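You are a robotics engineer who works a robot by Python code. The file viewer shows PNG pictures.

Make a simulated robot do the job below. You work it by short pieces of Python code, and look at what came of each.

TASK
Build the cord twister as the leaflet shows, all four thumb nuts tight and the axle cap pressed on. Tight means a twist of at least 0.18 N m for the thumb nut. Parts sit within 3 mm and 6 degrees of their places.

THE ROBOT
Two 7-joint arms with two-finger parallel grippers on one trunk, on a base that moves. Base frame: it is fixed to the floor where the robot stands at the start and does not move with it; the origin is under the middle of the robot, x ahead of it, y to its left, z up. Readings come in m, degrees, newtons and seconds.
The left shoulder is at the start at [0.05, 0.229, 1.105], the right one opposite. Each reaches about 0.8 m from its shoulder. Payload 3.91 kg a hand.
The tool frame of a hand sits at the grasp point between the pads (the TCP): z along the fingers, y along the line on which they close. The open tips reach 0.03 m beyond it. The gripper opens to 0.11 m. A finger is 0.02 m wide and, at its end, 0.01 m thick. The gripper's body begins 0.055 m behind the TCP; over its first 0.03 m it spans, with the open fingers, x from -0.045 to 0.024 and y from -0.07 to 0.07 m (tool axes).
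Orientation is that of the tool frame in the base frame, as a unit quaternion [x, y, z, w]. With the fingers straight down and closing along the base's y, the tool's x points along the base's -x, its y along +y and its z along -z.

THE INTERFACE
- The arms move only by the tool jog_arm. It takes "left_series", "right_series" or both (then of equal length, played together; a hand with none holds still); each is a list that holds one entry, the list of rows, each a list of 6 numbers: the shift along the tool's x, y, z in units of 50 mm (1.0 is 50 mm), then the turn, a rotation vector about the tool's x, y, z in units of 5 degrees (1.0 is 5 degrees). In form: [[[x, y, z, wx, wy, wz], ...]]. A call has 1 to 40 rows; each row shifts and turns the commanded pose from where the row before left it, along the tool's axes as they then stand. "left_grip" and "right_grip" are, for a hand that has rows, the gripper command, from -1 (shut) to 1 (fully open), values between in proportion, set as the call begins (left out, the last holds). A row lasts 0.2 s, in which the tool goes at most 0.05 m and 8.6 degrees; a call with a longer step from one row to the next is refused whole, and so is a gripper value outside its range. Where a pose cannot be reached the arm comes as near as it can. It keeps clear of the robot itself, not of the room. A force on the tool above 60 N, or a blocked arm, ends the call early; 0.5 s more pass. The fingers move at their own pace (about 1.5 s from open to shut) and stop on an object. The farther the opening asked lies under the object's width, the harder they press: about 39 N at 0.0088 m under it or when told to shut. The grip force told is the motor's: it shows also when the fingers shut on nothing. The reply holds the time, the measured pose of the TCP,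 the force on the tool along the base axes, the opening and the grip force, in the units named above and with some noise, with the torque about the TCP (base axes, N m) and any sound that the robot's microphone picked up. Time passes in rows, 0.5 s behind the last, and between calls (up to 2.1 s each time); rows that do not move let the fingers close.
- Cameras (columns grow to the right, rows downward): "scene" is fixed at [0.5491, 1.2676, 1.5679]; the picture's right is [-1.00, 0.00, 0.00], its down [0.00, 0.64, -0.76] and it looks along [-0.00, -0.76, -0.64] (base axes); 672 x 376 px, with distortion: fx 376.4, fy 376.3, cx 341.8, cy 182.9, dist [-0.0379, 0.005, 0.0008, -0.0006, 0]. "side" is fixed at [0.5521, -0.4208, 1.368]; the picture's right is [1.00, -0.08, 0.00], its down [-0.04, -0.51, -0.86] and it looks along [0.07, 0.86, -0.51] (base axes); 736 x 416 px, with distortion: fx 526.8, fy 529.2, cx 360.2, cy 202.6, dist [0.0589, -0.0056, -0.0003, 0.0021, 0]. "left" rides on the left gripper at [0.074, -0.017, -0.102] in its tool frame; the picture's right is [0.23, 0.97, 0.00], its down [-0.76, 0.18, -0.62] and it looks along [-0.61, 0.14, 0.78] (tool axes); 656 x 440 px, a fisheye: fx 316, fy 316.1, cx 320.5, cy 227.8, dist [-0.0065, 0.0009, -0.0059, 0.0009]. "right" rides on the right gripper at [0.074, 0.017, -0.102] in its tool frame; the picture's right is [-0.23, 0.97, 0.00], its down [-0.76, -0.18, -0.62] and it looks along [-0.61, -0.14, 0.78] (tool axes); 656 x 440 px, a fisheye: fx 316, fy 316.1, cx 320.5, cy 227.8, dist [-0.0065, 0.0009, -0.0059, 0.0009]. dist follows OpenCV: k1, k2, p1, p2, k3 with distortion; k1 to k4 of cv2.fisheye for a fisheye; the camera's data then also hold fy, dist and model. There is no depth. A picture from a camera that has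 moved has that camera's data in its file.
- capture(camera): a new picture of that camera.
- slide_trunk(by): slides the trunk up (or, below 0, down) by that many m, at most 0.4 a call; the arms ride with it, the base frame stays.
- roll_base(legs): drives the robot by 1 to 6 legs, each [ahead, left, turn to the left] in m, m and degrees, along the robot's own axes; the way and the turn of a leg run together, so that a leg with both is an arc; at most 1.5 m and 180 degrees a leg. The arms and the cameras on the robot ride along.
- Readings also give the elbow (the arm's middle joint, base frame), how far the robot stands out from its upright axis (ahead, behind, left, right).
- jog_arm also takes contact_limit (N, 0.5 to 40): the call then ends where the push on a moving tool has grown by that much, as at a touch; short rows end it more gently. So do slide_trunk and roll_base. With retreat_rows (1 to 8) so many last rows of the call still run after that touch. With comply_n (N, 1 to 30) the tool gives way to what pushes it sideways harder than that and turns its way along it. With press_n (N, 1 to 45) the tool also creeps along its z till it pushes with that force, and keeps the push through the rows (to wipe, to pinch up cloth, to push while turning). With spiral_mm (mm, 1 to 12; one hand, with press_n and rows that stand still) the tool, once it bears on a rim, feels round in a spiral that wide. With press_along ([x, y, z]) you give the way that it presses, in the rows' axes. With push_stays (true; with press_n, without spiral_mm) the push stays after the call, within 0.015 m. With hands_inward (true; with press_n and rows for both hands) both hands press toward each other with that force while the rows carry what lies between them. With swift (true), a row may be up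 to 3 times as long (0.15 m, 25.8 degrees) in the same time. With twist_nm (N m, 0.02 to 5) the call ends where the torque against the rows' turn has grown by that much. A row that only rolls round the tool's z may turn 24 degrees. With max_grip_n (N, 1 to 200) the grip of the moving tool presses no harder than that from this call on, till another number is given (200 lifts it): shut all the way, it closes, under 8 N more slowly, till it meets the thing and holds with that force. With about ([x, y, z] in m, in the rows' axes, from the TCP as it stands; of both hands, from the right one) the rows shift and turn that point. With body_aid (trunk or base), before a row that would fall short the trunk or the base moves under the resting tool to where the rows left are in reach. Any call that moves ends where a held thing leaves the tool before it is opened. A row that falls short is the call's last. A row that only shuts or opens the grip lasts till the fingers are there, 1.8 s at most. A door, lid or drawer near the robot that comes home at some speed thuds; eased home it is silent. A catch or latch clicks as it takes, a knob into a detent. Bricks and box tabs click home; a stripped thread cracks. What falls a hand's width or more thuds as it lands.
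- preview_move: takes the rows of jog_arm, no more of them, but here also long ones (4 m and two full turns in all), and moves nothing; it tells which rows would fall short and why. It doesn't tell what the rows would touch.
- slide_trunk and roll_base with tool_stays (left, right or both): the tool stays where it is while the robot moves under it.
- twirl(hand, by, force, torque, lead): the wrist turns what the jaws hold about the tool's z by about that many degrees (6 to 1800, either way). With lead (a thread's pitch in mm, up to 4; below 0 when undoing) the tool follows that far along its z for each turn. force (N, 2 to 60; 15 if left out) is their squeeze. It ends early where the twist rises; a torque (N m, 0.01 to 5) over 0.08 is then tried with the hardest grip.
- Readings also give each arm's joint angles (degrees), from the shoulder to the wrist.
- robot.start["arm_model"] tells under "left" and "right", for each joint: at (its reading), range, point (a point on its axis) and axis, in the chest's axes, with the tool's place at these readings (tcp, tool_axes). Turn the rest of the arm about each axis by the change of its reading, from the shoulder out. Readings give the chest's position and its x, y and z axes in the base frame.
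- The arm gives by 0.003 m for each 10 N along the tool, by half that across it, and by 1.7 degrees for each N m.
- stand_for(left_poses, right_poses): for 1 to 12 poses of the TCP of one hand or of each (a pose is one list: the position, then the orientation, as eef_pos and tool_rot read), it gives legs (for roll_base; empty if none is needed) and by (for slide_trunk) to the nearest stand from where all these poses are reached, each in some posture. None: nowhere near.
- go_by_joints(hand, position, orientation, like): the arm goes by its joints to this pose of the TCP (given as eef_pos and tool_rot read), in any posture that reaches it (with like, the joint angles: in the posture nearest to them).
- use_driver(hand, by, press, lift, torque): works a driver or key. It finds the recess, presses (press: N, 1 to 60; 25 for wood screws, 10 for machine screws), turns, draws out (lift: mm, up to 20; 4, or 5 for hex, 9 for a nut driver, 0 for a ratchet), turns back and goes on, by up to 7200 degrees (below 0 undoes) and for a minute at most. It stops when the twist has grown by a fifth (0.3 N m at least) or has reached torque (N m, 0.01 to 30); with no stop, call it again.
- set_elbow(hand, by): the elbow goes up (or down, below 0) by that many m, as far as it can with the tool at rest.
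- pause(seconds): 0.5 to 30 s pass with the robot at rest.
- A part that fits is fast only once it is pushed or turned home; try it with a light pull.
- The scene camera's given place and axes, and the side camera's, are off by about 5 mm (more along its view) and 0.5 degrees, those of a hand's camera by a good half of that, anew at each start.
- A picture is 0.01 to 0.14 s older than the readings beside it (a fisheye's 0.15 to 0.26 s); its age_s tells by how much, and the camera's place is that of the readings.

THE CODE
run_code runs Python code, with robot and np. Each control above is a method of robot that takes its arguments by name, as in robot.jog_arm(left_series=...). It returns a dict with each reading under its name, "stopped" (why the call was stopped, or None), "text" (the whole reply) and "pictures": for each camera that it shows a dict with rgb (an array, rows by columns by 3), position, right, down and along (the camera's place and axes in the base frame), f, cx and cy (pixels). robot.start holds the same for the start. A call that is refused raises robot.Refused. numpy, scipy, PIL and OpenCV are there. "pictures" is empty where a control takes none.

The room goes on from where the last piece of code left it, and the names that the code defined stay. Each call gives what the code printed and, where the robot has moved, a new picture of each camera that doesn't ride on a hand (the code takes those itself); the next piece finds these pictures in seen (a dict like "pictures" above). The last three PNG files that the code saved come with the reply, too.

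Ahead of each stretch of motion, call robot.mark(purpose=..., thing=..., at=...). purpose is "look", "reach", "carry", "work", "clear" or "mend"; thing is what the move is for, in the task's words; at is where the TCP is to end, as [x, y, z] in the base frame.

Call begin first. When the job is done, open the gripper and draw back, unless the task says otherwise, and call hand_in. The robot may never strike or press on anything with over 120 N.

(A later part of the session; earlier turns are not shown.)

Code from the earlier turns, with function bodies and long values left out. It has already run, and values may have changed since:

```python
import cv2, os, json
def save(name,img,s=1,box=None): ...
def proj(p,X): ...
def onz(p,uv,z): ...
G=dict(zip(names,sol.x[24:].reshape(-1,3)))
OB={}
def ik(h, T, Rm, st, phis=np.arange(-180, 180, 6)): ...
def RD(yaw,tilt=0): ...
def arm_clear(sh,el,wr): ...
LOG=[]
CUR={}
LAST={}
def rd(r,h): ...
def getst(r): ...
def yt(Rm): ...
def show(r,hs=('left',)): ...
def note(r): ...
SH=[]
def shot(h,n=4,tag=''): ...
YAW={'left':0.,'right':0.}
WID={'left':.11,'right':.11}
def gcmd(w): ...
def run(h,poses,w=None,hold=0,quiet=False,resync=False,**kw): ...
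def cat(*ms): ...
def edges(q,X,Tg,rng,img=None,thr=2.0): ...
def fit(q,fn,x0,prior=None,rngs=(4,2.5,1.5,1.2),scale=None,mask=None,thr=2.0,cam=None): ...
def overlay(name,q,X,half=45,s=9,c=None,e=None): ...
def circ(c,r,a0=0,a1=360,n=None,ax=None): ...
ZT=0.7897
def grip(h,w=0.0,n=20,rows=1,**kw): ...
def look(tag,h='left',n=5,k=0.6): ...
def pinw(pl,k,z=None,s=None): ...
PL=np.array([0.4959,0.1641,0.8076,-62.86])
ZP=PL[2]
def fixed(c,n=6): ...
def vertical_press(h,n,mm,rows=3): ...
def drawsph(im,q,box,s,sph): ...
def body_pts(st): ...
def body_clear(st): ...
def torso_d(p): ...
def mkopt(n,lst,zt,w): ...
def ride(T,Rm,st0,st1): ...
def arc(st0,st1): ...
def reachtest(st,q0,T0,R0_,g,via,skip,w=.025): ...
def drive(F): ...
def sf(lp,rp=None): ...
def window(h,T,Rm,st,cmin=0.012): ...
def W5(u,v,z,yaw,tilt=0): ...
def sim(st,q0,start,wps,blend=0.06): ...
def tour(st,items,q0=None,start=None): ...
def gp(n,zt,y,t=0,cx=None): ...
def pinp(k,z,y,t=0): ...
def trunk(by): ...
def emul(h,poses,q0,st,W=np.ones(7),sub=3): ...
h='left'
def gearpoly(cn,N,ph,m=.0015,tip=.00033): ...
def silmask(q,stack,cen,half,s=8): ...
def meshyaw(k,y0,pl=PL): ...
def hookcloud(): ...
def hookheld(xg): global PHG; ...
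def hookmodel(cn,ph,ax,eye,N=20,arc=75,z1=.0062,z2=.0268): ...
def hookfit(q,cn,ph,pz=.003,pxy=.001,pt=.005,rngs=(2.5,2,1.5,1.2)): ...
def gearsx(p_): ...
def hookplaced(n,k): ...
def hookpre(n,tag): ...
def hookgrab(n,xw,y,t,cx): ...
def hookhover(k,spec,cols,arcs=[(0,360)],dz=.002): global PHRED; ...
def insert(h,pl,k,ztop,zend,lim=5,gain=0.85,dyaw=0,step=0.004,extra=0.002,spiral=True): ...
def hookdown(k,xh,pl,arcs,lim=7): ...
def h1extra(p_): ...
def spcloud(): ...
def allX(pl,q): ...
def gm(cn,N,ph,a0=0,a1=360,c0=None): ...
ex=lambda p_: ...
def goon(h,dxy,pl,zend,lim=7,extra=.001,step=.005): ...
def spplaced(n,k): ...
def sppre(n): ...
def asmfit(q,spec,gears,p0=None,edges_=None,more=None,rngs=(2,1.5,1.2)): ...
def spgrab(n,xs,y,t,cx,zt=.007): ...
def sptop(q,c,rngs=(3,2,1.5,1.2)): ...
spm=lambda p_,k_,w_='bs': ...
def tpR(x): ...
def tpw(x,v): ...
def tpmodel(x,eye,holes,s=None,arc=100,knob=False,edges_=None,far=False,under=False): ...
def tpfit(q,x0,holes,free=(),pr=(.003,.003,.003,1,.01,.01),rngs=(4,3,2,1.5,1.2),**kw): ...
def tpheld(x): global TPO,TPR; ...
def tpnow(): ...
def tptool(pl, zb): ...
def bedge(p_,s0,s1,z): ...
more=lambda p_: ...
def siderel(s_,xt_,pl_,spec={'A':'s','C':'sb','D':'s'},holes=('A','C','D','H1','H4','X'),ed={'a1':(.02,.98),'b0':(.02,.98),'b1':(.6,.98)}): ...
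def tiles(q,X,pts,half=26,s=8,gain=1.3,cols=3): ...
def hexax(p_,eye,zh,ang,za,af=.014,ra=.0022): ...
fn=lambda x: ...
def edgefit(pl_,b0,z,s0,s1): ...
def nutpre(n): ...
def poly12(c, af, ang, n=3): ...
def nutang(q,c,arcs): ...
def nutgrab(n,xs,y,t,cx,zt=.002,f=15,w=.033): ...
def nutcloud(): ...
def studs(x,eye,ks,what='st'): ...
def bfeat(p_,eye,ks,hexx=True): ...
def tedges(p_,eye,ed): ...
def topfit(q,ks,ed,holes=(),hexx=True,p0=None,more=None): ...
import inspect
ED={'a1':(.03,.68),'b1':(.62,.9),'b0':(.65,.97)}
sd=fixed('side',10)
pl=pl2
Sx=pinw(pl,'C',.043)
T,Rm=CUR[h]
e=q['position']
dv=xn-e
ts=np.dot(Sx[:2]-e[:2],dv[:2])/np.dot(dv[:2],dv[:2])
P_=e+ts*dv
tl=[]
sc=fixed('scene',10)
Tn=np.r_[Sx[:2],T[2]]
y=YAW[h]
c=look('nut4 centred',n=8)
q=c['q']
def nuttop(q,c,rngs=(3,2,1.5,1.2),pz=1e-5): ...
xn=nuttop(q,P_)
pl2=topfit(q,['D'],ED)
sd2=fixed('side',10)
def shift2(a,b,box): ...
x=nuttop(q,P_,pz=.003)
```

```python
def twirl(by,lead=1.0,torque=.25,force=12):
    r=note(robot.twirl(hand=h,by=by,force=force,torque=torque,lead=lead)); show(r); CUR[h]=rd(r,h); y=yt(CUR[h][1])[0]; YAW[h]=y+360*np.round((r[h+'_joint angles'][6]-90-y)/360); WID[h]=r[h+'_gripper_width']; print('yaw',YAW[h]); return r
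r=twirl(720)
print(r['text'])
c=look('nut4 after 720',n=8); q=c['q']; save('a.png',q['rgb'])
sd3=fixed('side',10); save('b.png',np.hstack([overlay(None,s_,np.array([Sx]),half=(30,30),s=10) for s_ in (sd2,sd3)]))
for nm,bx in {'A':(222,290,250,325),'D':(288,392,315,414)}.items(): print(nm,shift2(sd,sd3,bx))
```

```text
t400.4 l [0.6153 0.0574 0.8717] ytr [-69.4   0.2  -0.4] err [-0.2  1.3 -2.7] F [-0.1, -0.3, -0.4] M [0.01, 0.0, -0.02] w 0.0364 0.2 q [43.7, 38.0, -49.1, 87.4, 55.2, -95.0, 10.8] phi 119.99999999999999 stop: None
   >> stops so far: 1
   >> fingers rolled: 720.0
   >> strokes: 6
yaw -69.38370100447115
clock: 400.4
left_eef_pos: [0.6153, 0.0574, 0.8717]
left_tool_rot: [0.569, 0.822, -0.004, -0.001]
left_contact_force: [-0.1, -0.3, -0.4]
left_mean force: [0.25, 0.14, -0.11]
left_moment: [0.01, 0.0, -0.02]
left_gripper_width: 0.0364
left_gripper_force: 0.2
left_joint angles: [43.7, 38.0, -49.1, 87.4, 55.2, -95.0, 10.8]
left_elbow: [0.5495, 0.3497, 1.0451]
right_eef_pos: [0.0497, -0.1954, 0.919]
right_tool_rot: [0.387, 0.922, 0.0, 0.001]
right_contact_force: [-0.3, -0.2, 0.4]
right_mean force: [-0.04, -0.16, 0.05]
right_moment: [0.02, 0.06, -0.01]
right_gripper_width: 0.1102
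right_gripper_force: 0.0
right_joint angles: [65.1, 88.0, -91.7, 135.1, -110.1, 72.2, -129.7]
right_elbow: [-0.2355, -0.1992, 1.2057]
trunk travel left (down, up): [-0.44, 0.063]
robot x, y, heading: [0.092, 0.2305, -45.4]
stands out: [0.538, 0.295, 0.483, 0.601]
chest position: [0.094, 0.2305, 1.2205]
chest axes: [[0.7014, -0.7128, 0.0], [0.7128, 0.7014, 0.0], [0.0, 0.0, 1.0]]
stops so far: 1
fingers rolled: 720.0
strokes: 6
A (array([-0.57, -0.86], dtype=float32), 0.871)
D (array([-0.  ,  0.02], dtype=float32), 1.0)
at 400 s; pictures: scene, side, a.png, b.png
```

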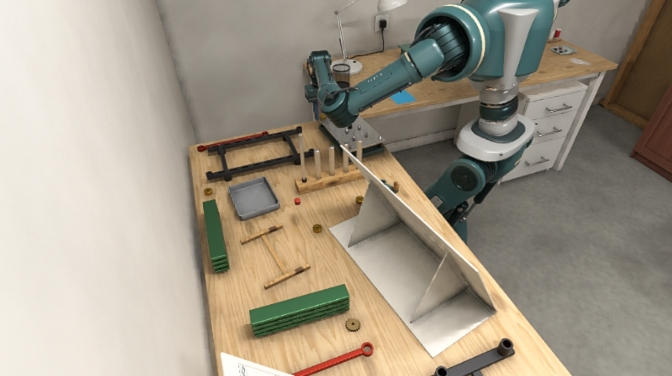

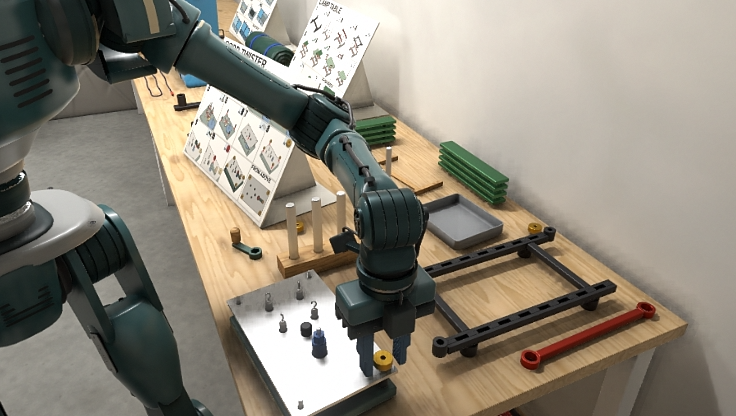

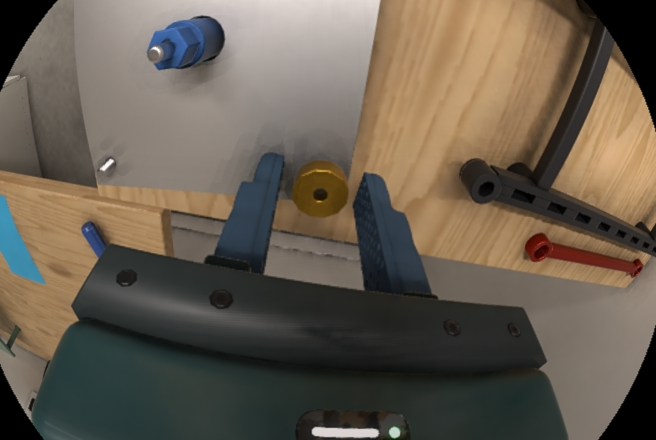

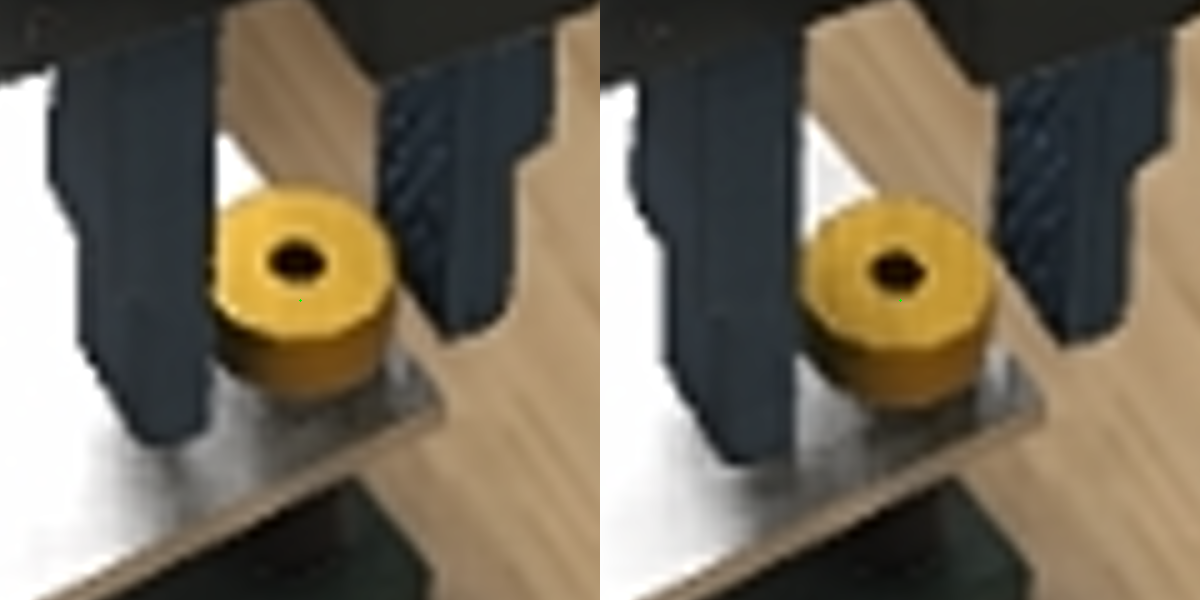

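```python
print({k:v for k,v in OB.items() if 'rod' in k or 'leaf' in k} if isinstance(OB,dict) else type(OB)); print(list(OB))
save('a.png',np.hstack([overlay(None,s_,np.array([Sx]),c=(270,310),half=(60,50),s=6) for s_ in (sd2,sd3)]))
pl2=topfit(q,['D'],ED)
```

```text
{'leaflet': array([[0.4231, 0.4617, 0.79  ],
       [0.4251, 0.4629, 0.7943],
       [0.4272, 0.4642, 0.7986],
       ...,
       [0.3464, 0.8083, 1.0037],
       [0.3464, 0.8083, 1.0037],
       [0.3464, 0.8083, 1.0037]], shape=(7602, 3)), 'leaflet2': array([[0.5735, 0.9945, 0.79  ],
       [0.578 , 0.9956, 0.7985],
       [0.5825, 0.9967, 0.8071],
       ...,
       [0.611 , 1.4181, 1.0379],
       [0.6155, 1.419 , 1.0465],
       [0.62  , 1.42  , 1.055 ]], shape=(1344, 3)), 'rod1': array([[0.5015, 0.3246, 0.82  ],
       [0.5009, 0.3277, 0.82  ],
       [0.4994, 0.3304, 0.82  ],
       ...,
       [0.4955, 0.3194, 0.9241],
       [0.4971, 0.3208, 0.9241],
       [0.4981, 0.3226, 0.9241]], shape=(702, 3)), 'rod2': array([[0.5437, 0.3423, 0.82  ],
       [0.5432, 0.3453, 0.82  ],
       [0.5416, 0.348 , 0.82  ],
       ...,
       [0.5377, 0.3371, 0.9231],
       [0.5393, 0.3384, 0.9231],
       [0.5404, 0.3402, 0.9231]], shape=(702, 3)), 'rod3': array([[0.5853, 0.3583, 0.82  ],
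       [0.5847, 0.3614, 0.82  ],
       [0.5832, 0.3641, 0.82  ],
       ...,
       [0.5793, 0.3531, 0.9233],
       [0.5809, 0.3544, 0.9233],
       [0.5819, 0.3562, 0.9233]], shape=(702, 3)), 'rod4': array([[0.6271, 0.3751, 0.82  ],
       [0.6266, 0.3782, 0.82  ],
       [0.625 , 0.3809, 0.82  ],
       ...,
       [0.6211, 0.37  , 0.9227],
       [0.6227, 0.3713, 0.9227],
       [0.6238, 0.3731, 0.9227]], shape=(702, 3)), 'rod5': array([[0.6663, 0.391 , 0.82  ],
       [0.6656, 0.394 , 0.82  ],
       [0.6635, 0.3964, 0.82  ],
       ...,
       [0.6605, 0.3851, 0.9884],
       [0.6632, 0.3861, 0.9884],
       [0.6651, 0.3882, 0.9884]], shape=(793, 3))}
['leaflet', 'leaflet2', 'rod1', 'rod2', 'rod3', 'rod4', 'rod5', 'block', 'slats1', 'slats2', 'tray', 'frame', 'redbar', 'nut1', 'nut2', 'nut3', 'crank', 'cap', 'pinA', 'pinB', 'pinC', 'pinD', 'pinX', 'blue', 'g2', 'g3', 'g1', 'g4', 'top', 'knob', 'rest']
plate [0.495  0.1636 0.8072] -62.97 {} sd [0.09 0.05 0.05] 0.05 rms 0.29 130
at 400 s; pictures: a.png
```

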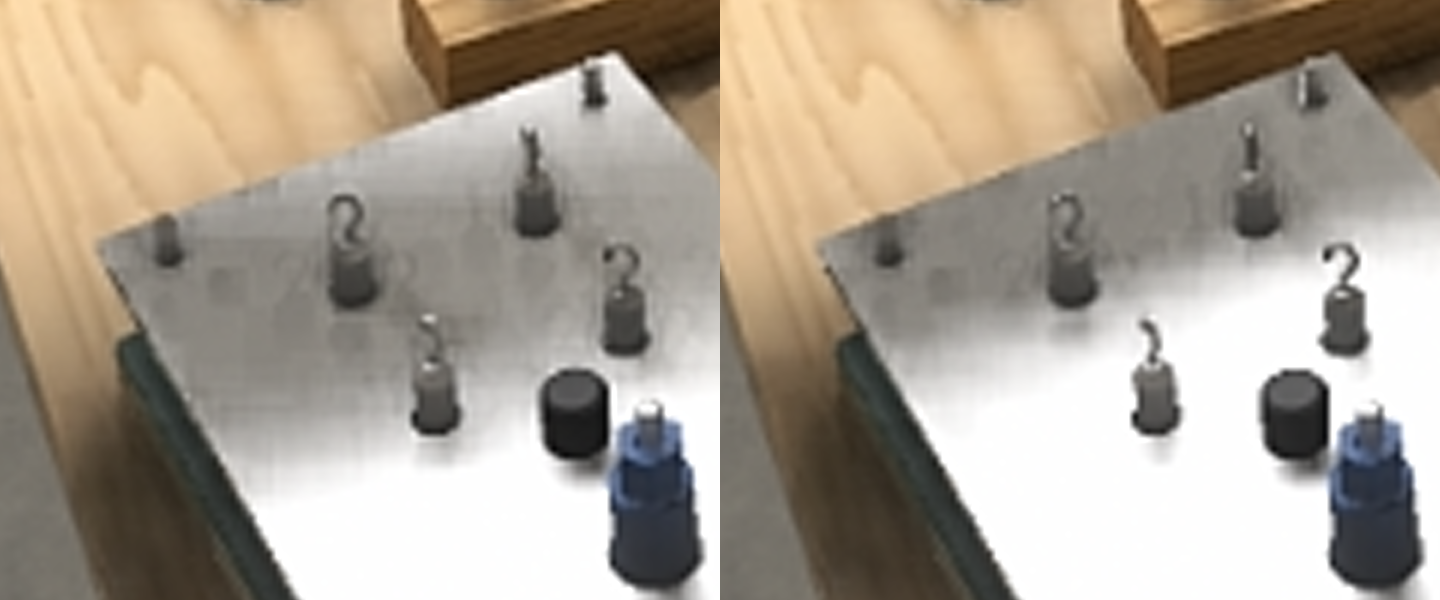

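```python
k=ik(h,*CUR[h],getst(LAST),np.arange(60,181,10)); print(k.keys())
```

```text
dict_keys(['q', 'mg', 'sh', 'el', 'wr', 'phi', 'd', 'elb', 'wrb'])
at 400 s; pictures: none, as the robot has not moved
```

```python
for i,ph in enumerate(k['phi']): print(ph,k['el'][i].round(3),round(arm_clear(k['sh'],k['el'][i],k['wr'])[0]*1000),k['q'][np.argmax(k['mg'][:,i]),i].round(0))
def twsim(T,y0,q0,n=6,a=120,st=None,mode=0):
    st=getst(LAST) if st is None else st; ps=[]
    for s in range(n):
        ys=list(np.linspace(0,-a,7)[1:])+list(np.linspace(-a,0,7)[1:])
        ps+=[(T,RD(y0+d+mode,0),y0+d+mode) for d in ys]
    o=emul(h,ps,q0,st); return o
o=twsim(CUR[h][0],-69.3,[66.6,45.1,-84.3,87.6,73.8,-78.7,19.5])
for i in range(5,len(o),6): print(o[i][0].round(1),o[i][1][3].round(3))
print([ (l['clock'],l['left_elbow']) for l in LOG[-6:]])
```

```text
59.99999999999999 [0.599 0.306 1.231] 146 [  95.   39. -129.   88.   97.  -55.   21.]
70.0 [0.601 0.323 1.202] 146 [  88.   43. -116.   88.   90.  -62.   21.]
80.0 [0.598 0.338 1.171] 127 [  79.   45. -103.   88.   83.  -69.   21.]
90.0 [0.592 0.348 1.139] 98 [ 69.  46. -89.  88.  76. -76.  19.]
100.0 [0.581 0.353 1.107] 73 [ 60.  45. -74.  88.  69. -82.  17.]
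110.0 [0.567 0.354 1.076] 58 [ 51.  42. -61.  88.  63. -89.  14.]
119.99999999999999 [0.549 0.351 1.046] 53 [ 44.  38. -49.  88.  55. -95.  11.]
130.0 [0.529 0.343 1.02 ] 27 [  38.   33.  -38.   88.   48. -100.    6.]
140.0 [0.507 0.331 0.997] 3 [  33.   28.  -29.   88.   39. -105.    1.]
150.0 [0.483 0.314 0.979] -15 [  30.   21.  -20.   88.   30. -109.   -5.]
160.0 [0.458 0.295 0.965] -15 [  28.   15.  -12.   88.   21. -112.  -12.]
170.0 [0.433 0.272 0.957] 7 [  27.    8.   -5.   88.   11. -114.  -19.]
180.0 [0.41  0.248 0.954] 38 [  27.    1.    3.   88.    1. -115.  -27.]
[ 71.6  45.6 -92.2  87.8  77.4 -74.3 -99.7] [0.594 0.345 1.147]
[ 66.3  45.5 -84.4  87.8  73.7 -78.   19.4] [0.589 0.349 1.129]
[ 71.7  45.6 -92.3  87.8  77.4 -74.3 -99.6] [0.594 0.345 1.147]
[ 66.4  45.5 -84.6  87.8  73.8 -78.   19.4] [0.589 0.349 1.13 ]
[ 71.7  45.6 -92.4  87.8  77.5 -74.2 -99.6] [0.594 0.345 1.147]
[ 66.5  45.5 -84.7  87.8  73.9 -77.9  19.4] [0.589 0.349 1.13 ]
[ 71.8  45.6 -92.5  87.8  77.5 -74.2 -99.6] [0.594 0.345 1.148]
[ 66.5  45.5 -84.8  87.8  73.9 -77.9  19.4] [0.589 0.349 1.13 ]
[ 71.9  45.6 -92.6  87.8  77.6 -74.1 -99.6] [0.594 0.344 1.148]
[ 66.6  45.5 -84.9  87.8  74.  -77.8  19.4] [0.589 0.349 1.13 ]
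[ 71.9  45.6 -92.7  87.8  77.6 -74.1 -99.6] [0.594 0.344 1.148]
[ 66.7  45.5 -85.   87.8  74.  -77.7  19.4] [0.59  0.349 1.131]
[(345.2, [0.5895, 0.3513, 1.1334]), (346.7, [0.5888, 0.3503, 1.1356]), (347.2, [0.5916, 0.3504, 1.1305]), (351.9, [0.5898, 0.3478, 1.1301]), (353.1, [0.5901, 0.3479, 1.1308]), (400.4, [0.5495, 0.3497, 1.0451])]
at 400 s; pictures: none, as the robot has not moved
```

```python
r=note(robot.set_elbow(hand=h,by=0.11)); show(r); print(r['left_elbow'])
r=twirl(840)
print(r['left_elbow'])
c=look('nut4 after 2',n=8); q=c['q']; save('a.png',q['rgb'])
sd4=fixed('side',10); save('b.png',np.hstack([overlay(None,s_,np.array([Sx]),half=(25,25),s=10) for s_ in (sd2,sd3,sd4)]))
for nm,bx in {'A':(222,290,250,325),'D':(288,392,315,414)}.items(): print(nm,shift2(sd,sd4,bx))
```

```text
t402.0 l [0.6156 0.0568 0.8724] ytr [-69.4   0.2  -0.4] err [ 0.4 -0.3  0.8] F [-0.4, 0.4, -0.6] M [0.0, 0.0, 0.0] w 0.0364 0.1 q [73.0, 45.3, -94.2, 87.2, 78.8, -73.0, 20.1] phi 86.0 stop: None
   >> stops so far: 1
[0.5943, 0.3431, 1.1529]
t451.4 l [0.6164 0.0575 0.87  ] ytr [170.1   0.4   0.2] err [ 1.2  0.4 -1.6] F [-1.0, -0.1, -0.5] M [-0.01, 0.0, -0.01] w 0.0373 0.1 q [50.8, 41.7, -61.2, 87.1, 62.2, -88.8, -106.1] phi 110.0 stop: None
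   >> stops so far: 1
   >> fingers rolled: 840.0
   >> strokes: 6
yaw -189.86937260869382
[0.5678, 0.3552, 1.0753]
A (array([-0.19, -0.37], dtype=float32), 0.956)
D (array([-0.01,  0.01], dtype=float32), 1.0)
at 451 s; pictures: scene, side, a.png, b.png
```

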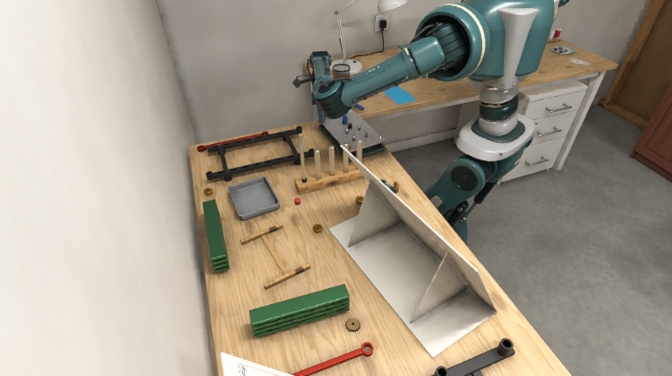

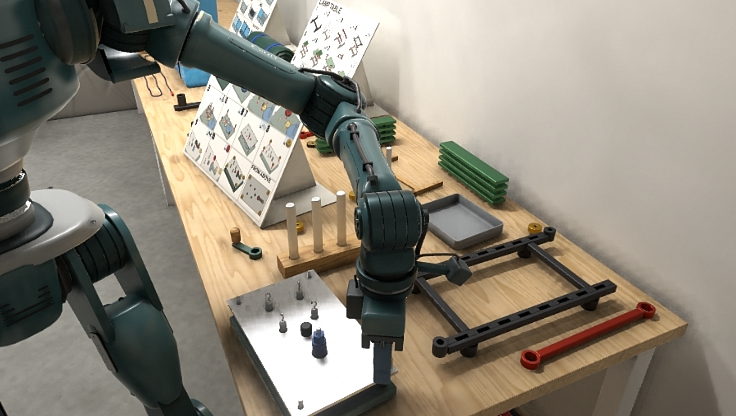

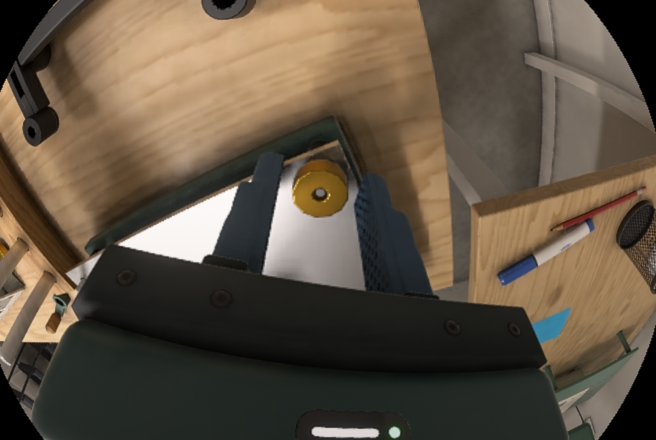

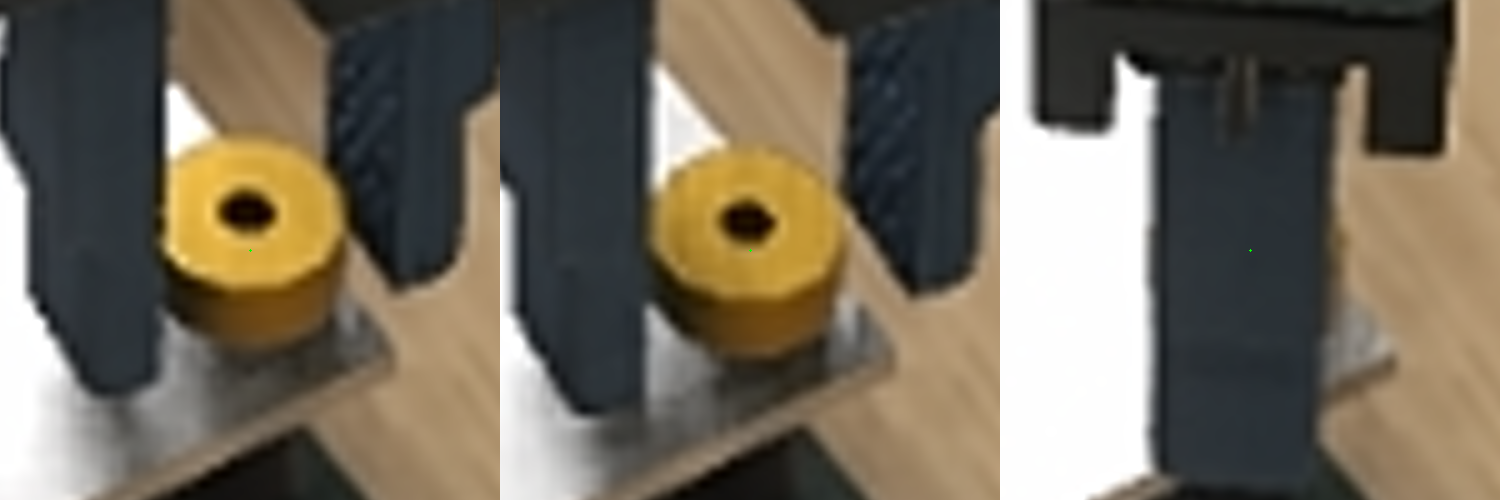

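```python
c0=np.r_[Sx[:2],ZP+.0455]
x=nuttop(q,c0,pz=.003); print('tool',CUR[h][1].T@(x-CUR[h][0])*1000,(x[2]-ZP)*1000)
ED2={'b1':(.3,.75),'a1':(.8,.99)}
X=np.r_[tedges(PL,q['position'],{'b1':(.3,1.),'a1':(.7,1.)})[0],nuttop.X,circ(pinw(PL,'C',.043),.0024,n=12)[0]]
overlay('a.png',q,X,half=(75,65),s=7,c=(310,180))
```

```text
nut [0.617  0.0571 0.8552 0.0029 0.0124] d [1.02 1.16 2.08] 0.23
tool [ 0.9139 -0.0264 14.776 ] 47.58198667318536
at 451 s; pictures: a.png
```

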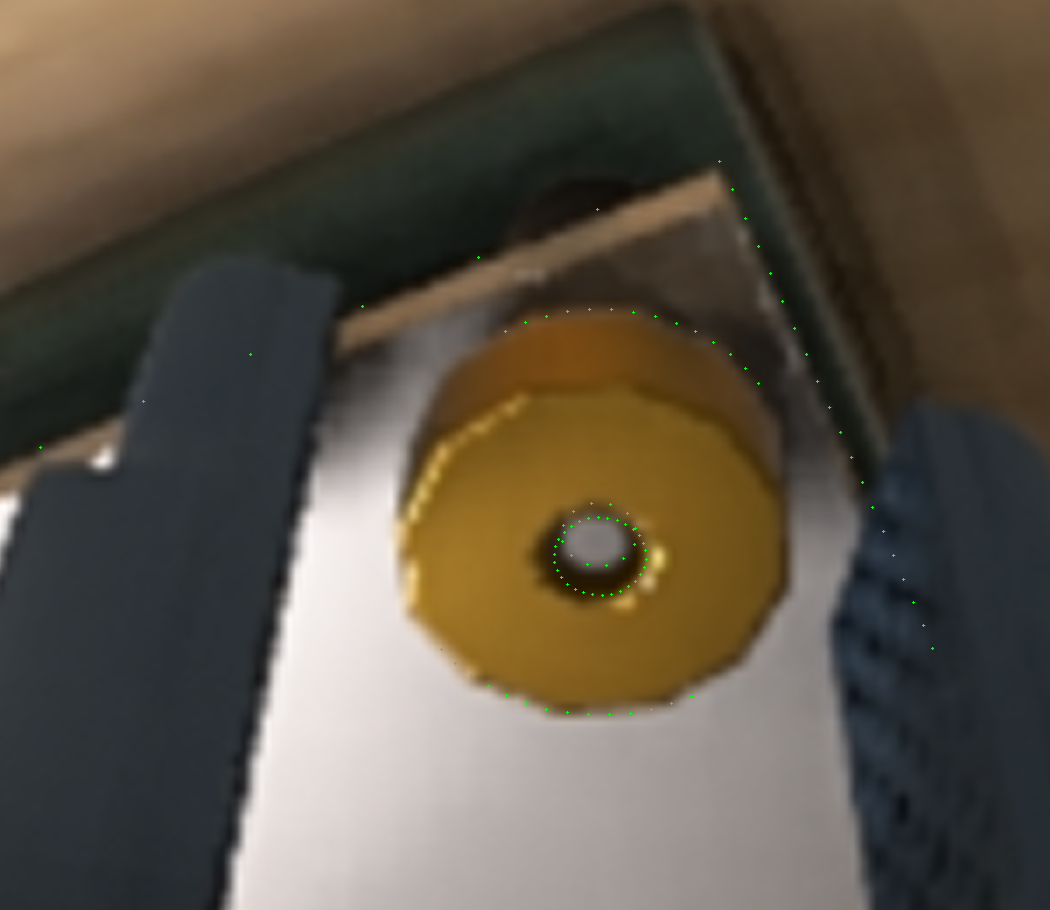

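```python
r=twirl(360,lead=0.3)
print(r['left_elbow']); print(r['text'][-300:])
c=look('nut4 after 3',n=8); q=c['q']; save('a.png',q['rgb'])
sd5=fixed('side',10); save('b.png',np.hstack([overlay(None,s_,np.array([Sx]),half=(25,25),s=10) for s_ in (sd2,sd3,sd5)]))
for nm,bx in {'A':(222,290,250,325),'D':(288,392,315,414)}.items(): print(nm,shift2(sd,sd5,bx))
overlay('c.png',q,np.array([Sx]),half=(75,65),s=7,c=(320,180));
```

```text
t481.8 l [0.616  0.0578 0.8697] ytr [170.6   0.4   0.5] err [-0.2  0.6 -0.3] F [0.1, -0.6, 0.3] M [0.01, 0.0, 0.01] w 0.0389 0.1 q [47.7, 40.5, -56.4, 87.2, 59.7, -90.9, -107.1] phi 115.0 stop: None
   >> stops so far: 1
   >> fingers rolled: 360.0
   >> strokes: 3
yaw -189.40180911880373
[0.5606, 0.3535, 1.0613]
6]
trunk travel left (down, up): [-0.442, 0.061]
robot x, y, heading: [0.092, 0.2305, -45.4]
stands out: [0.563, 0.295, 0.492, 0.601]
chest position: [0.0952, 0.2324, 1.2205]
chest axes: [[0.7014, -0.7128, 0.0], [0.7128, 0.7014, 0.0], [0.0, 0.0, 1.0]]
stops so far: 1
fingers rolled: 360.0
strokes: 3
A (array([-0.32, -0.7 ], dtype=float32), 0.913)
D (array([ 0.01, -0.01], dtype=float32), 1.0)
at 482 s; pictures: scene, side, a.png, b.png, c.png
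```

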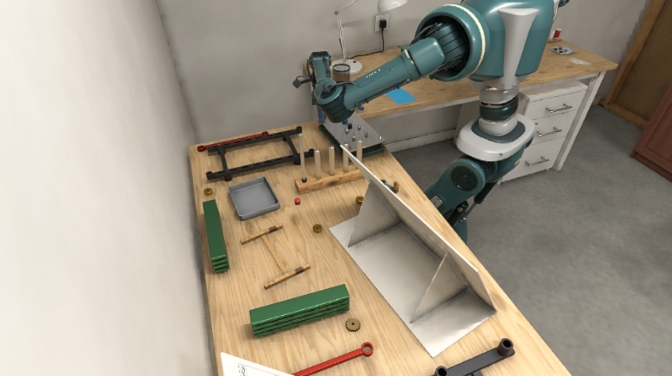

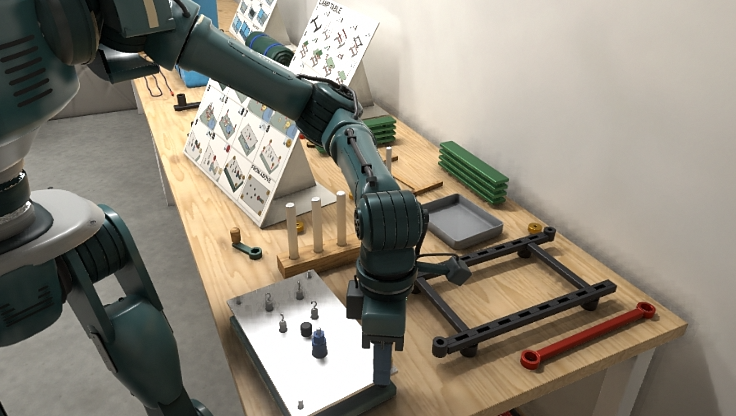

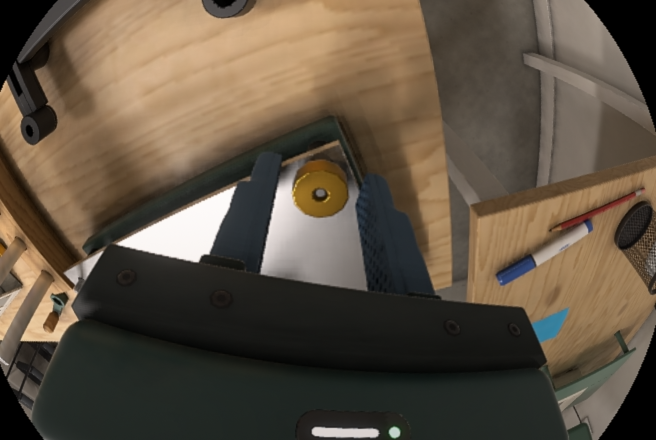

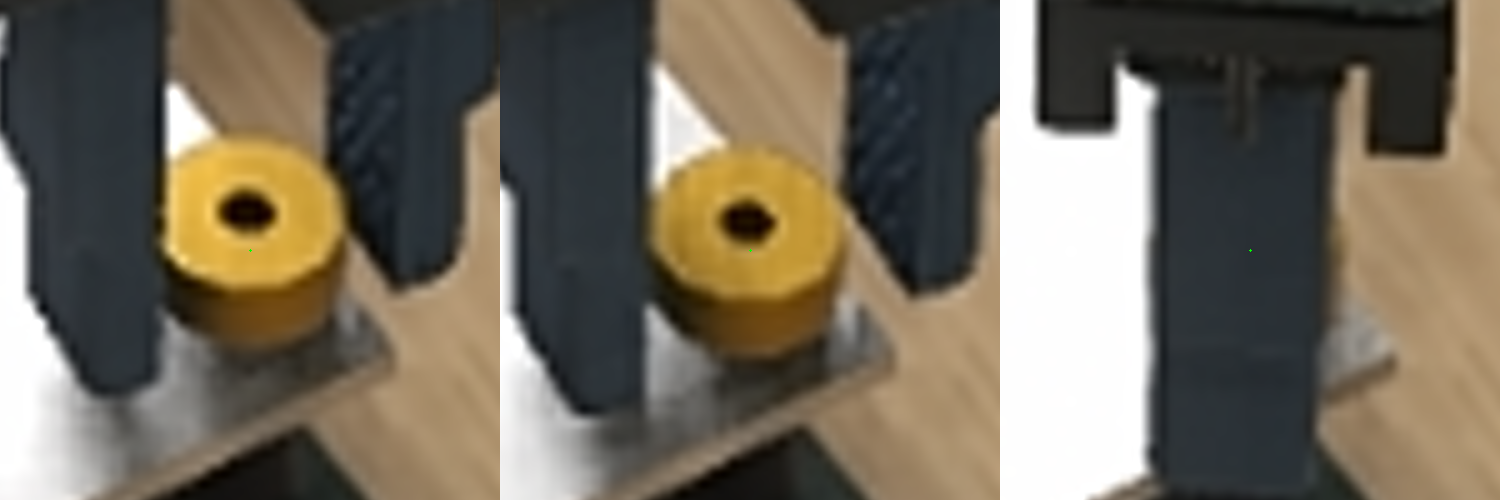

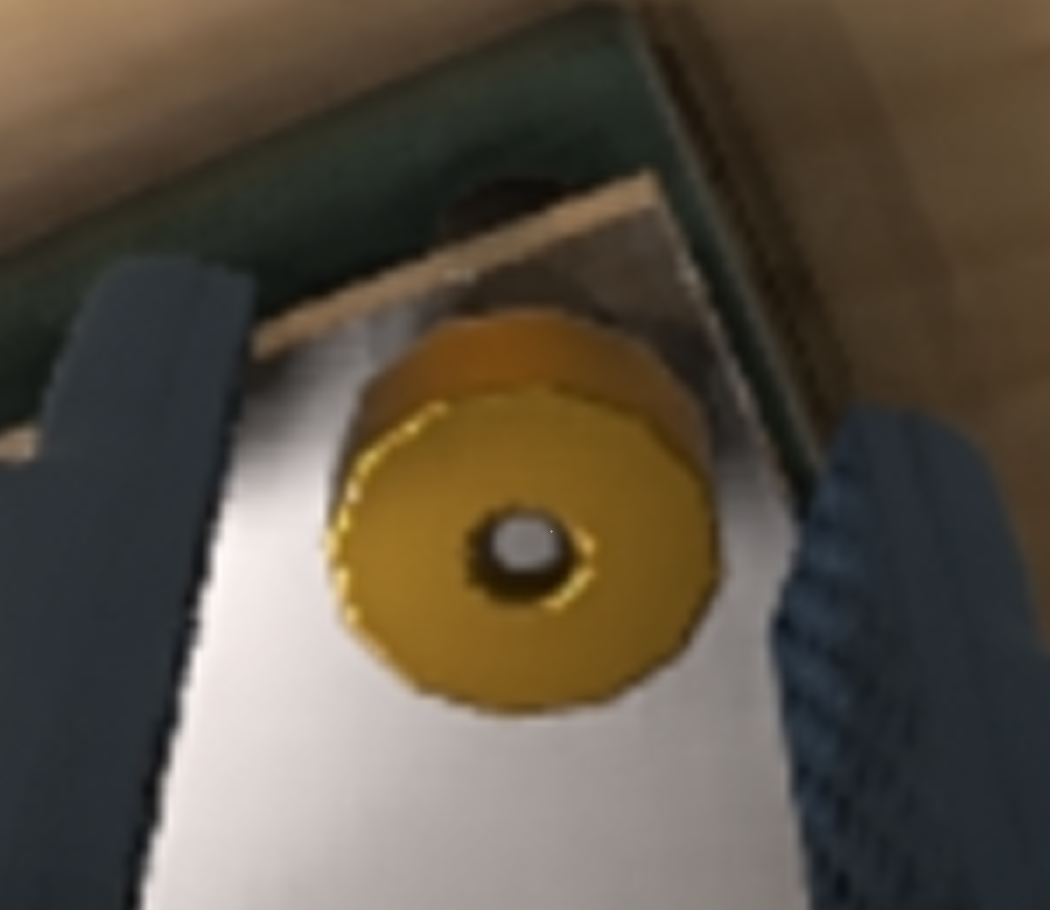

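```python
T,Rm=CUR[h]; y=YAW[h]
def roll(deg,step=20,dz=0,**kw):
    n=int(np.ceil(abs(deg)/step)); a=dict(left_series=[[[0,0,dz/n/.05,0,0,deg/n/5]]*n+[[0]*6]*kw.pop('hold',0)])
    if 'w' in kw: a['left_grip']=gcmd(kw.pop('w'))
    r=note(robot.jog_arm(**a,**kw)); show(r); CUR[h]=rd(r,h); y=yt(CUR[h][1])[0]; YAW[h]=y+360*np.round((r[h+'_joint angles'][6]-90-y)/360); WID[h]=r[h+'_gripper_width']; return r
r=grip(h,0,30,4)
r=roll(40,step=2,twist_nm=.2)
print(YAW[h]-y); print(r['text'][-400:])
c=look('nut4 torque',n=8); q=c['q']; overlay('c.png',q,np.array([Sx]),half=(75,65),s=7,c=(320,180));
```

```text
t483.4 l [0.616  0.0578 0.8697] ytr [170.5   0.4   0.4] err [0.2 0.2 0.3] F [0.1, 0.4, 0.2] M [-0.02, 0.07, 0.0] w 0.0243 25.7 q [47.7, 40.5, -56.4, 87.2, 59.7, -90.9, -107.1] phi 115.0 stop: None
   >> left joints allow a turn about the tool's z of: [70.0, -340.0]
   >> stops so far: 1
t486.0 l [0.6167 0.0577 0.8708] ytr [155.5   0.1   0.5] err [0.9 0.1 1.4] F [0.3, -0.8, 0.0] M [-0.06, 0.08, -0.26] w 0.0228 29.2 q [49.0, 41.0, -58.3, 86.9, 60.8, -89.9, -121.6] phi 112.0 stop: stopped in row 9 (left hand): the torque grew by the amount asked; the commanded pose is now the measured one
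   >> left joints allow a turn about the tool's z of: [50.0, -350.0]
   >> stops so far: 1
   >> stopped in row 9 (left hand): the torque grew by the amount asked; the commanded pose is now the measured one
-15.058328467865977
of: [50.0, -350.0]
trunk travel left (down, up): [-0.441, 0.062]
robot x, y, heading: [0.092, 0.2305, -45.4]
stands out: [0.58, 0.295, 0.493, 0.601]
chest position: [0.0952, 0.2323, 1.2205]
chest axes: [[0.7014, -0.7128, -0.0001], [0.7128, 0.7014, 0.0], [0.0, -0.0001, 1.0]]
stops so far: 1
stopped in row 9 (left hand): the torque grew by the amount asked; the commanded pose is now the measured one
at 486 s; pictures: scene, side, c.png
```

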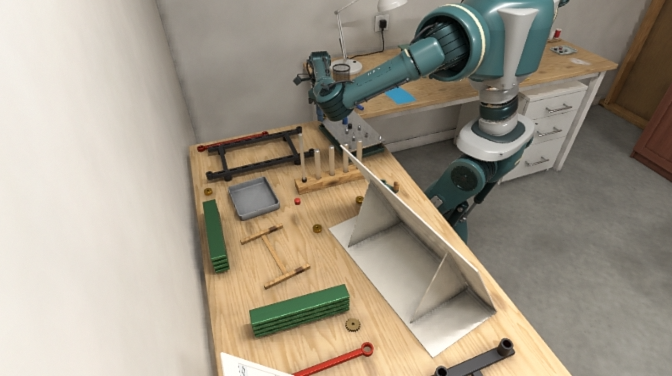

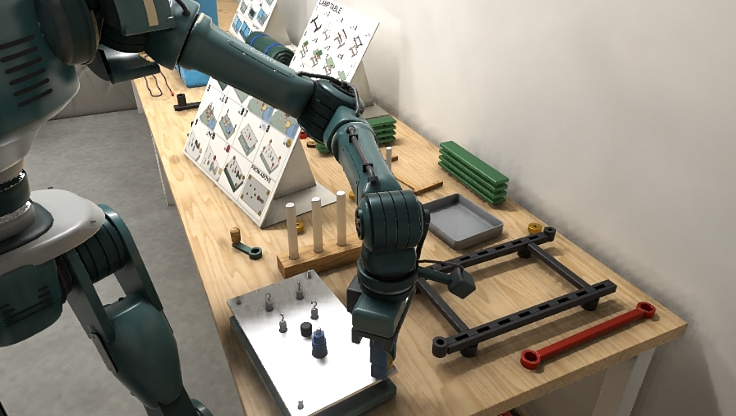

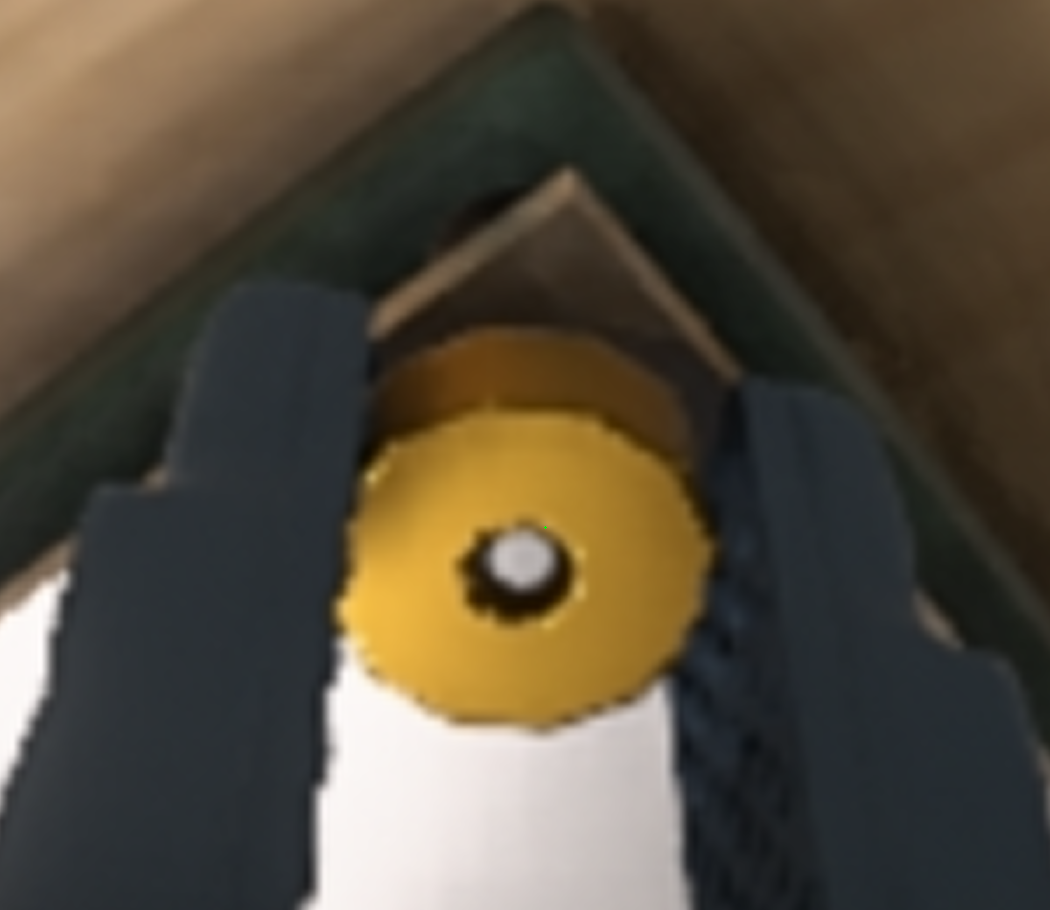

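```python
for l in LOG:
    F_=np.array(l.get('left_contact_force',[0,0,0]))
    if np.linalg.norm(F_[:2])>2.5 or np.linalg.norm(l.get('left_moment',[0]))>.15: print(l['clock'],F_,l['left_moment'],l['left_gripper_width'])
def nutpoly(q,c,y,AF=.0241,show_=None):
    out=[]
    for a0 in np.arange(0,30,2.):
        def fn(x):
            ms=[]
            for zz,s0,s1 in ((-.0003,y-55,y+55),(-.0099,y+180-55,y+180+55)):
                P,Tg=poly12([x[0],x[1],c[2]+zz],x[2],a0,6); P0_=poly12([c[0],c[1],c[2]+zz],AF,a0,6)[0]; an=np.degrees(np.arctan2(*(P0_-c)[:,1::-1].T)); kp=((an-s0)%360)<=(s1-s0); ms.append((P[kp],Tg[kp]))
            return cat(*ms)
        x=fit(q,fn,[c[0],c[1],AF],prior=[.001,.001,.001],rngs=(2,1.5,1.2),thr=1.2); e_,nr,w=edges(q,*fn(x),1.2,thr=1.2); r_=((proj(q,fn(x)[0])-e_)*nr).sum(1); out.append(np.mean(np.minimum(r_[w>0]**2,.3)))
    out=np.array(out); z=(-out*np.exp(1j*12*np.radians(np.arange(0,30,2.)))).sum(); return round(np.degrees(np.angle(z))/12%30,1),round(abs(z)/15,4),out.min().round(3)
for p in SH[-7:]:
    qq=p['q']; T_,R_=p['cur']; y_=yt(R_)[0]; YS=YAW[h]; YAW[h]=y_
    xx=nuttop(qq,T_+R_@[0.5,0,18]*np.array(.001)); YAW[h]=YS
    print(p['tag'],round(y_,1),'pad normal',round((y_+90)%30,1),nutpoly(qq,xx,y_))
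```

```text
146.0 [ 0.6 -2.5  0.3] [-0.06, 0.02, -0.01] 0.0368
197.3 [-1.2  2.6  6. ] [0.07, 0.0, 0.01] 0.0087
486.0 [ 0.3 -0.8  0. ] [-0.06, 0.08, -0.26] 0.0228
nut [0.6138 0.0577 0.8644 0.0032 0.0124] d [-0.29  0.71 -0.  ] 0.25
nut4 on C 2 -69.2 pad normal 20.8 (np.float64(23.2), np.float64(0.0274), np.float64(0.019))
nut [0.6163 0.0557 0.8564 0.0032 0.0125] d [-0.14  0.63 -0.  ] 0.12
nut4 on C 3 -69.2 pad normal 20.8 (np.float64(27.6), np.float64(0.0258), np.float64(0.03))
nut [0.6151 0.057  0.8564 0.0032 0.0124] d [-0.24  0.38 -0.  ] 0.18
nut4 centred -69.3 pad normal 20.7 (np.float64(28.4), np.float64(0.0243), np.float64(0.035))
nut [0.6155 0.056  0.8536 0.0032 0.0125] d [ 0.65 -1.52  0.  ] 0.16
nut4 after 720 -69.4 pad normal 20.6 (np.float64(27.7), np.float64(0.0259), np.float64(0.033))
nut [0.615  0.0569 0.852  0.0029 0.0127] d [-1.59 -0.18  0.  ] 0.26
nut4 after 2 170.1 pad normal 20.1 (np.float64(9.0), np.float64(0.0222), np.float64(0.056))
nut [0.6144 0.0572 0.8514 0.003  0.0128] d [-1.72 -0.21  0.  ] 0.19
nut4 after 3 170.6 pad normal 20.6 (np.float64(12.9), np.float64(0.0203), np.float64(0.036))
nut [0.615  0.0577 0.8525 0.002  0.0122] d [-1.82  0.83 -0.  ] 0.1
nut4 torque 155.6 pad normal 5.6 (np.float64(12.6), np.float64(0.0233), np.float64(0.033))
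at 486 s; pictures: none, as the robot has not moved
```

```python
r=roll(2,step=1,hold=2); print(YAW[h])
c=look('nut4 torque2',n=8); q=c['q']; T_,R_=CUR[h]; xx=nuttop(q,T_+R_@[0.5,0,18]*np.array(.001)); print(nutpoly(q,xx,YAW[h]))
```

```text
t486.8 l [0.6168 0.0576 0.8708] ytr [154.7   0.2   0.5] err [0.3 0.4 0.3] F [-1.4, -0.7, 0.1] M [-0.08, 0.14, 0.25] w 0.0229 29.4 q [49.1, 41.0, -58.4, 86.8, 60.8, -89.9, -122.6] phi 113.0 stop: None
   >> left joints allow a turn about the tool's z of: [50.0, -360.0]
   >> stops so far: 1
-205.2926356482806
nut [0.6146 0.0577 0.8524 0.002  0.0122] d [-1.98  0.97 -0.  ] 0.09
(np.float64(12.5), np.float64(0.0182), np.float64(0.068))
at 487 s; pictures: scene, side
```

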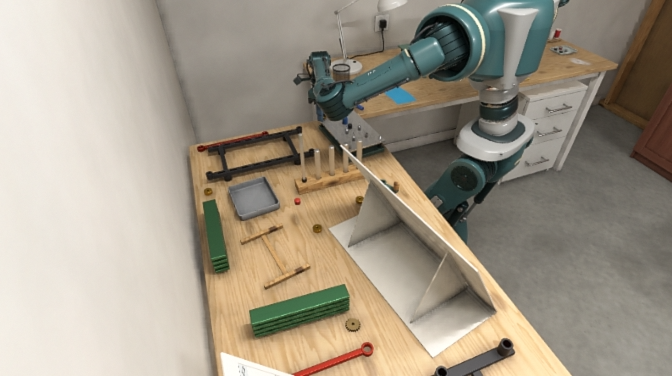

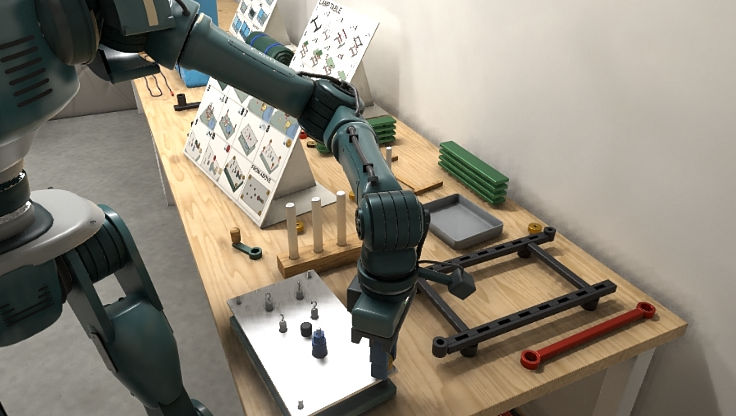

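```python
sd=fixed('side',10); sc=fixed('scene',10)
for nm,bx in {'D':(288,392,315,414),'hooks':(258,280,322,338),'blue':(305,325,333,362)}.items(): print(nm,shift2(sd2,sd,bx))
NG={}
for n_ in ['nut1','nut2','nut3']:
    c0=np.r_[G[n_][:2],ZT+.0135]; out=[]
    for cam in (sd,sc):
        u0=proj(cam,[c0])[0]; g=cam['rgb'].astype(float).sum(2); x0,y0=np.round(u0).astype(int)
        pt=cv2.resize(g[y0-4:y0+4,x0-5:x0+6],None,fx=10,fy=10,interpolation=cv2.INTER_CUBIC); pt=cv2.GaussianBlur(pt,(0,0),4)-cv2.GaussianBlur(pt,(0,0),18)
        j,i=np.unravel_index(np.argmin(pt[10:-10,10:-10]),pt[10:-10,10:-10].shape); uv=np.array([x0-5+(i+10.5)/10-.5,y0-4+(j+10.5)/10-.5]); out.append(uv)
    P1=onz(sd,[out[0]],ZT+.013)[0]; P2=onz(sc,[out[1]],ZT+.013)[0]; print(n_,G[n_],out,P1,P2); NG[n_]=(P1+P2)/2
tl=[overlay(None,cam,np.array([NG[n_]]),half=(20,16),s=12) for cam in (sd,sc) for n_ in NG]
save('a.png',np.vstack([np.hstack(tl[:3]),np.hstack(tl[3:])]))
```

```text
D (array([-0.01, -0.02], dtype=float32), 1.0)
hooks (array([-0.  , -0.32], dtype=float32), 0.726)
blue (array([0.02, 0.05], dtype=float32), 0.998)
nut1 [0.4954 0.4512 0.8012] [array([297.25, 224.25]), array([361.55, 197.35])] [0.4941 0.4508 0.8027] [0.4871 0.4464 0.8027]
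nut2 [0.609  0.5653 0.8007] [array([349.45, 195.45]), array([319.65, 225.65])] [0.6017 0.5551 0.8027] [0.6054 0.5593 0.8027]
nut3 [0.9569 0.4123 0.8007] [array([534.75, 225.85]), array([207.45, 189.85])] [0.9509 0.4134 0.8027] [0.9516 0.4122 0.8027]
at 487 s; pictures: a.png
```

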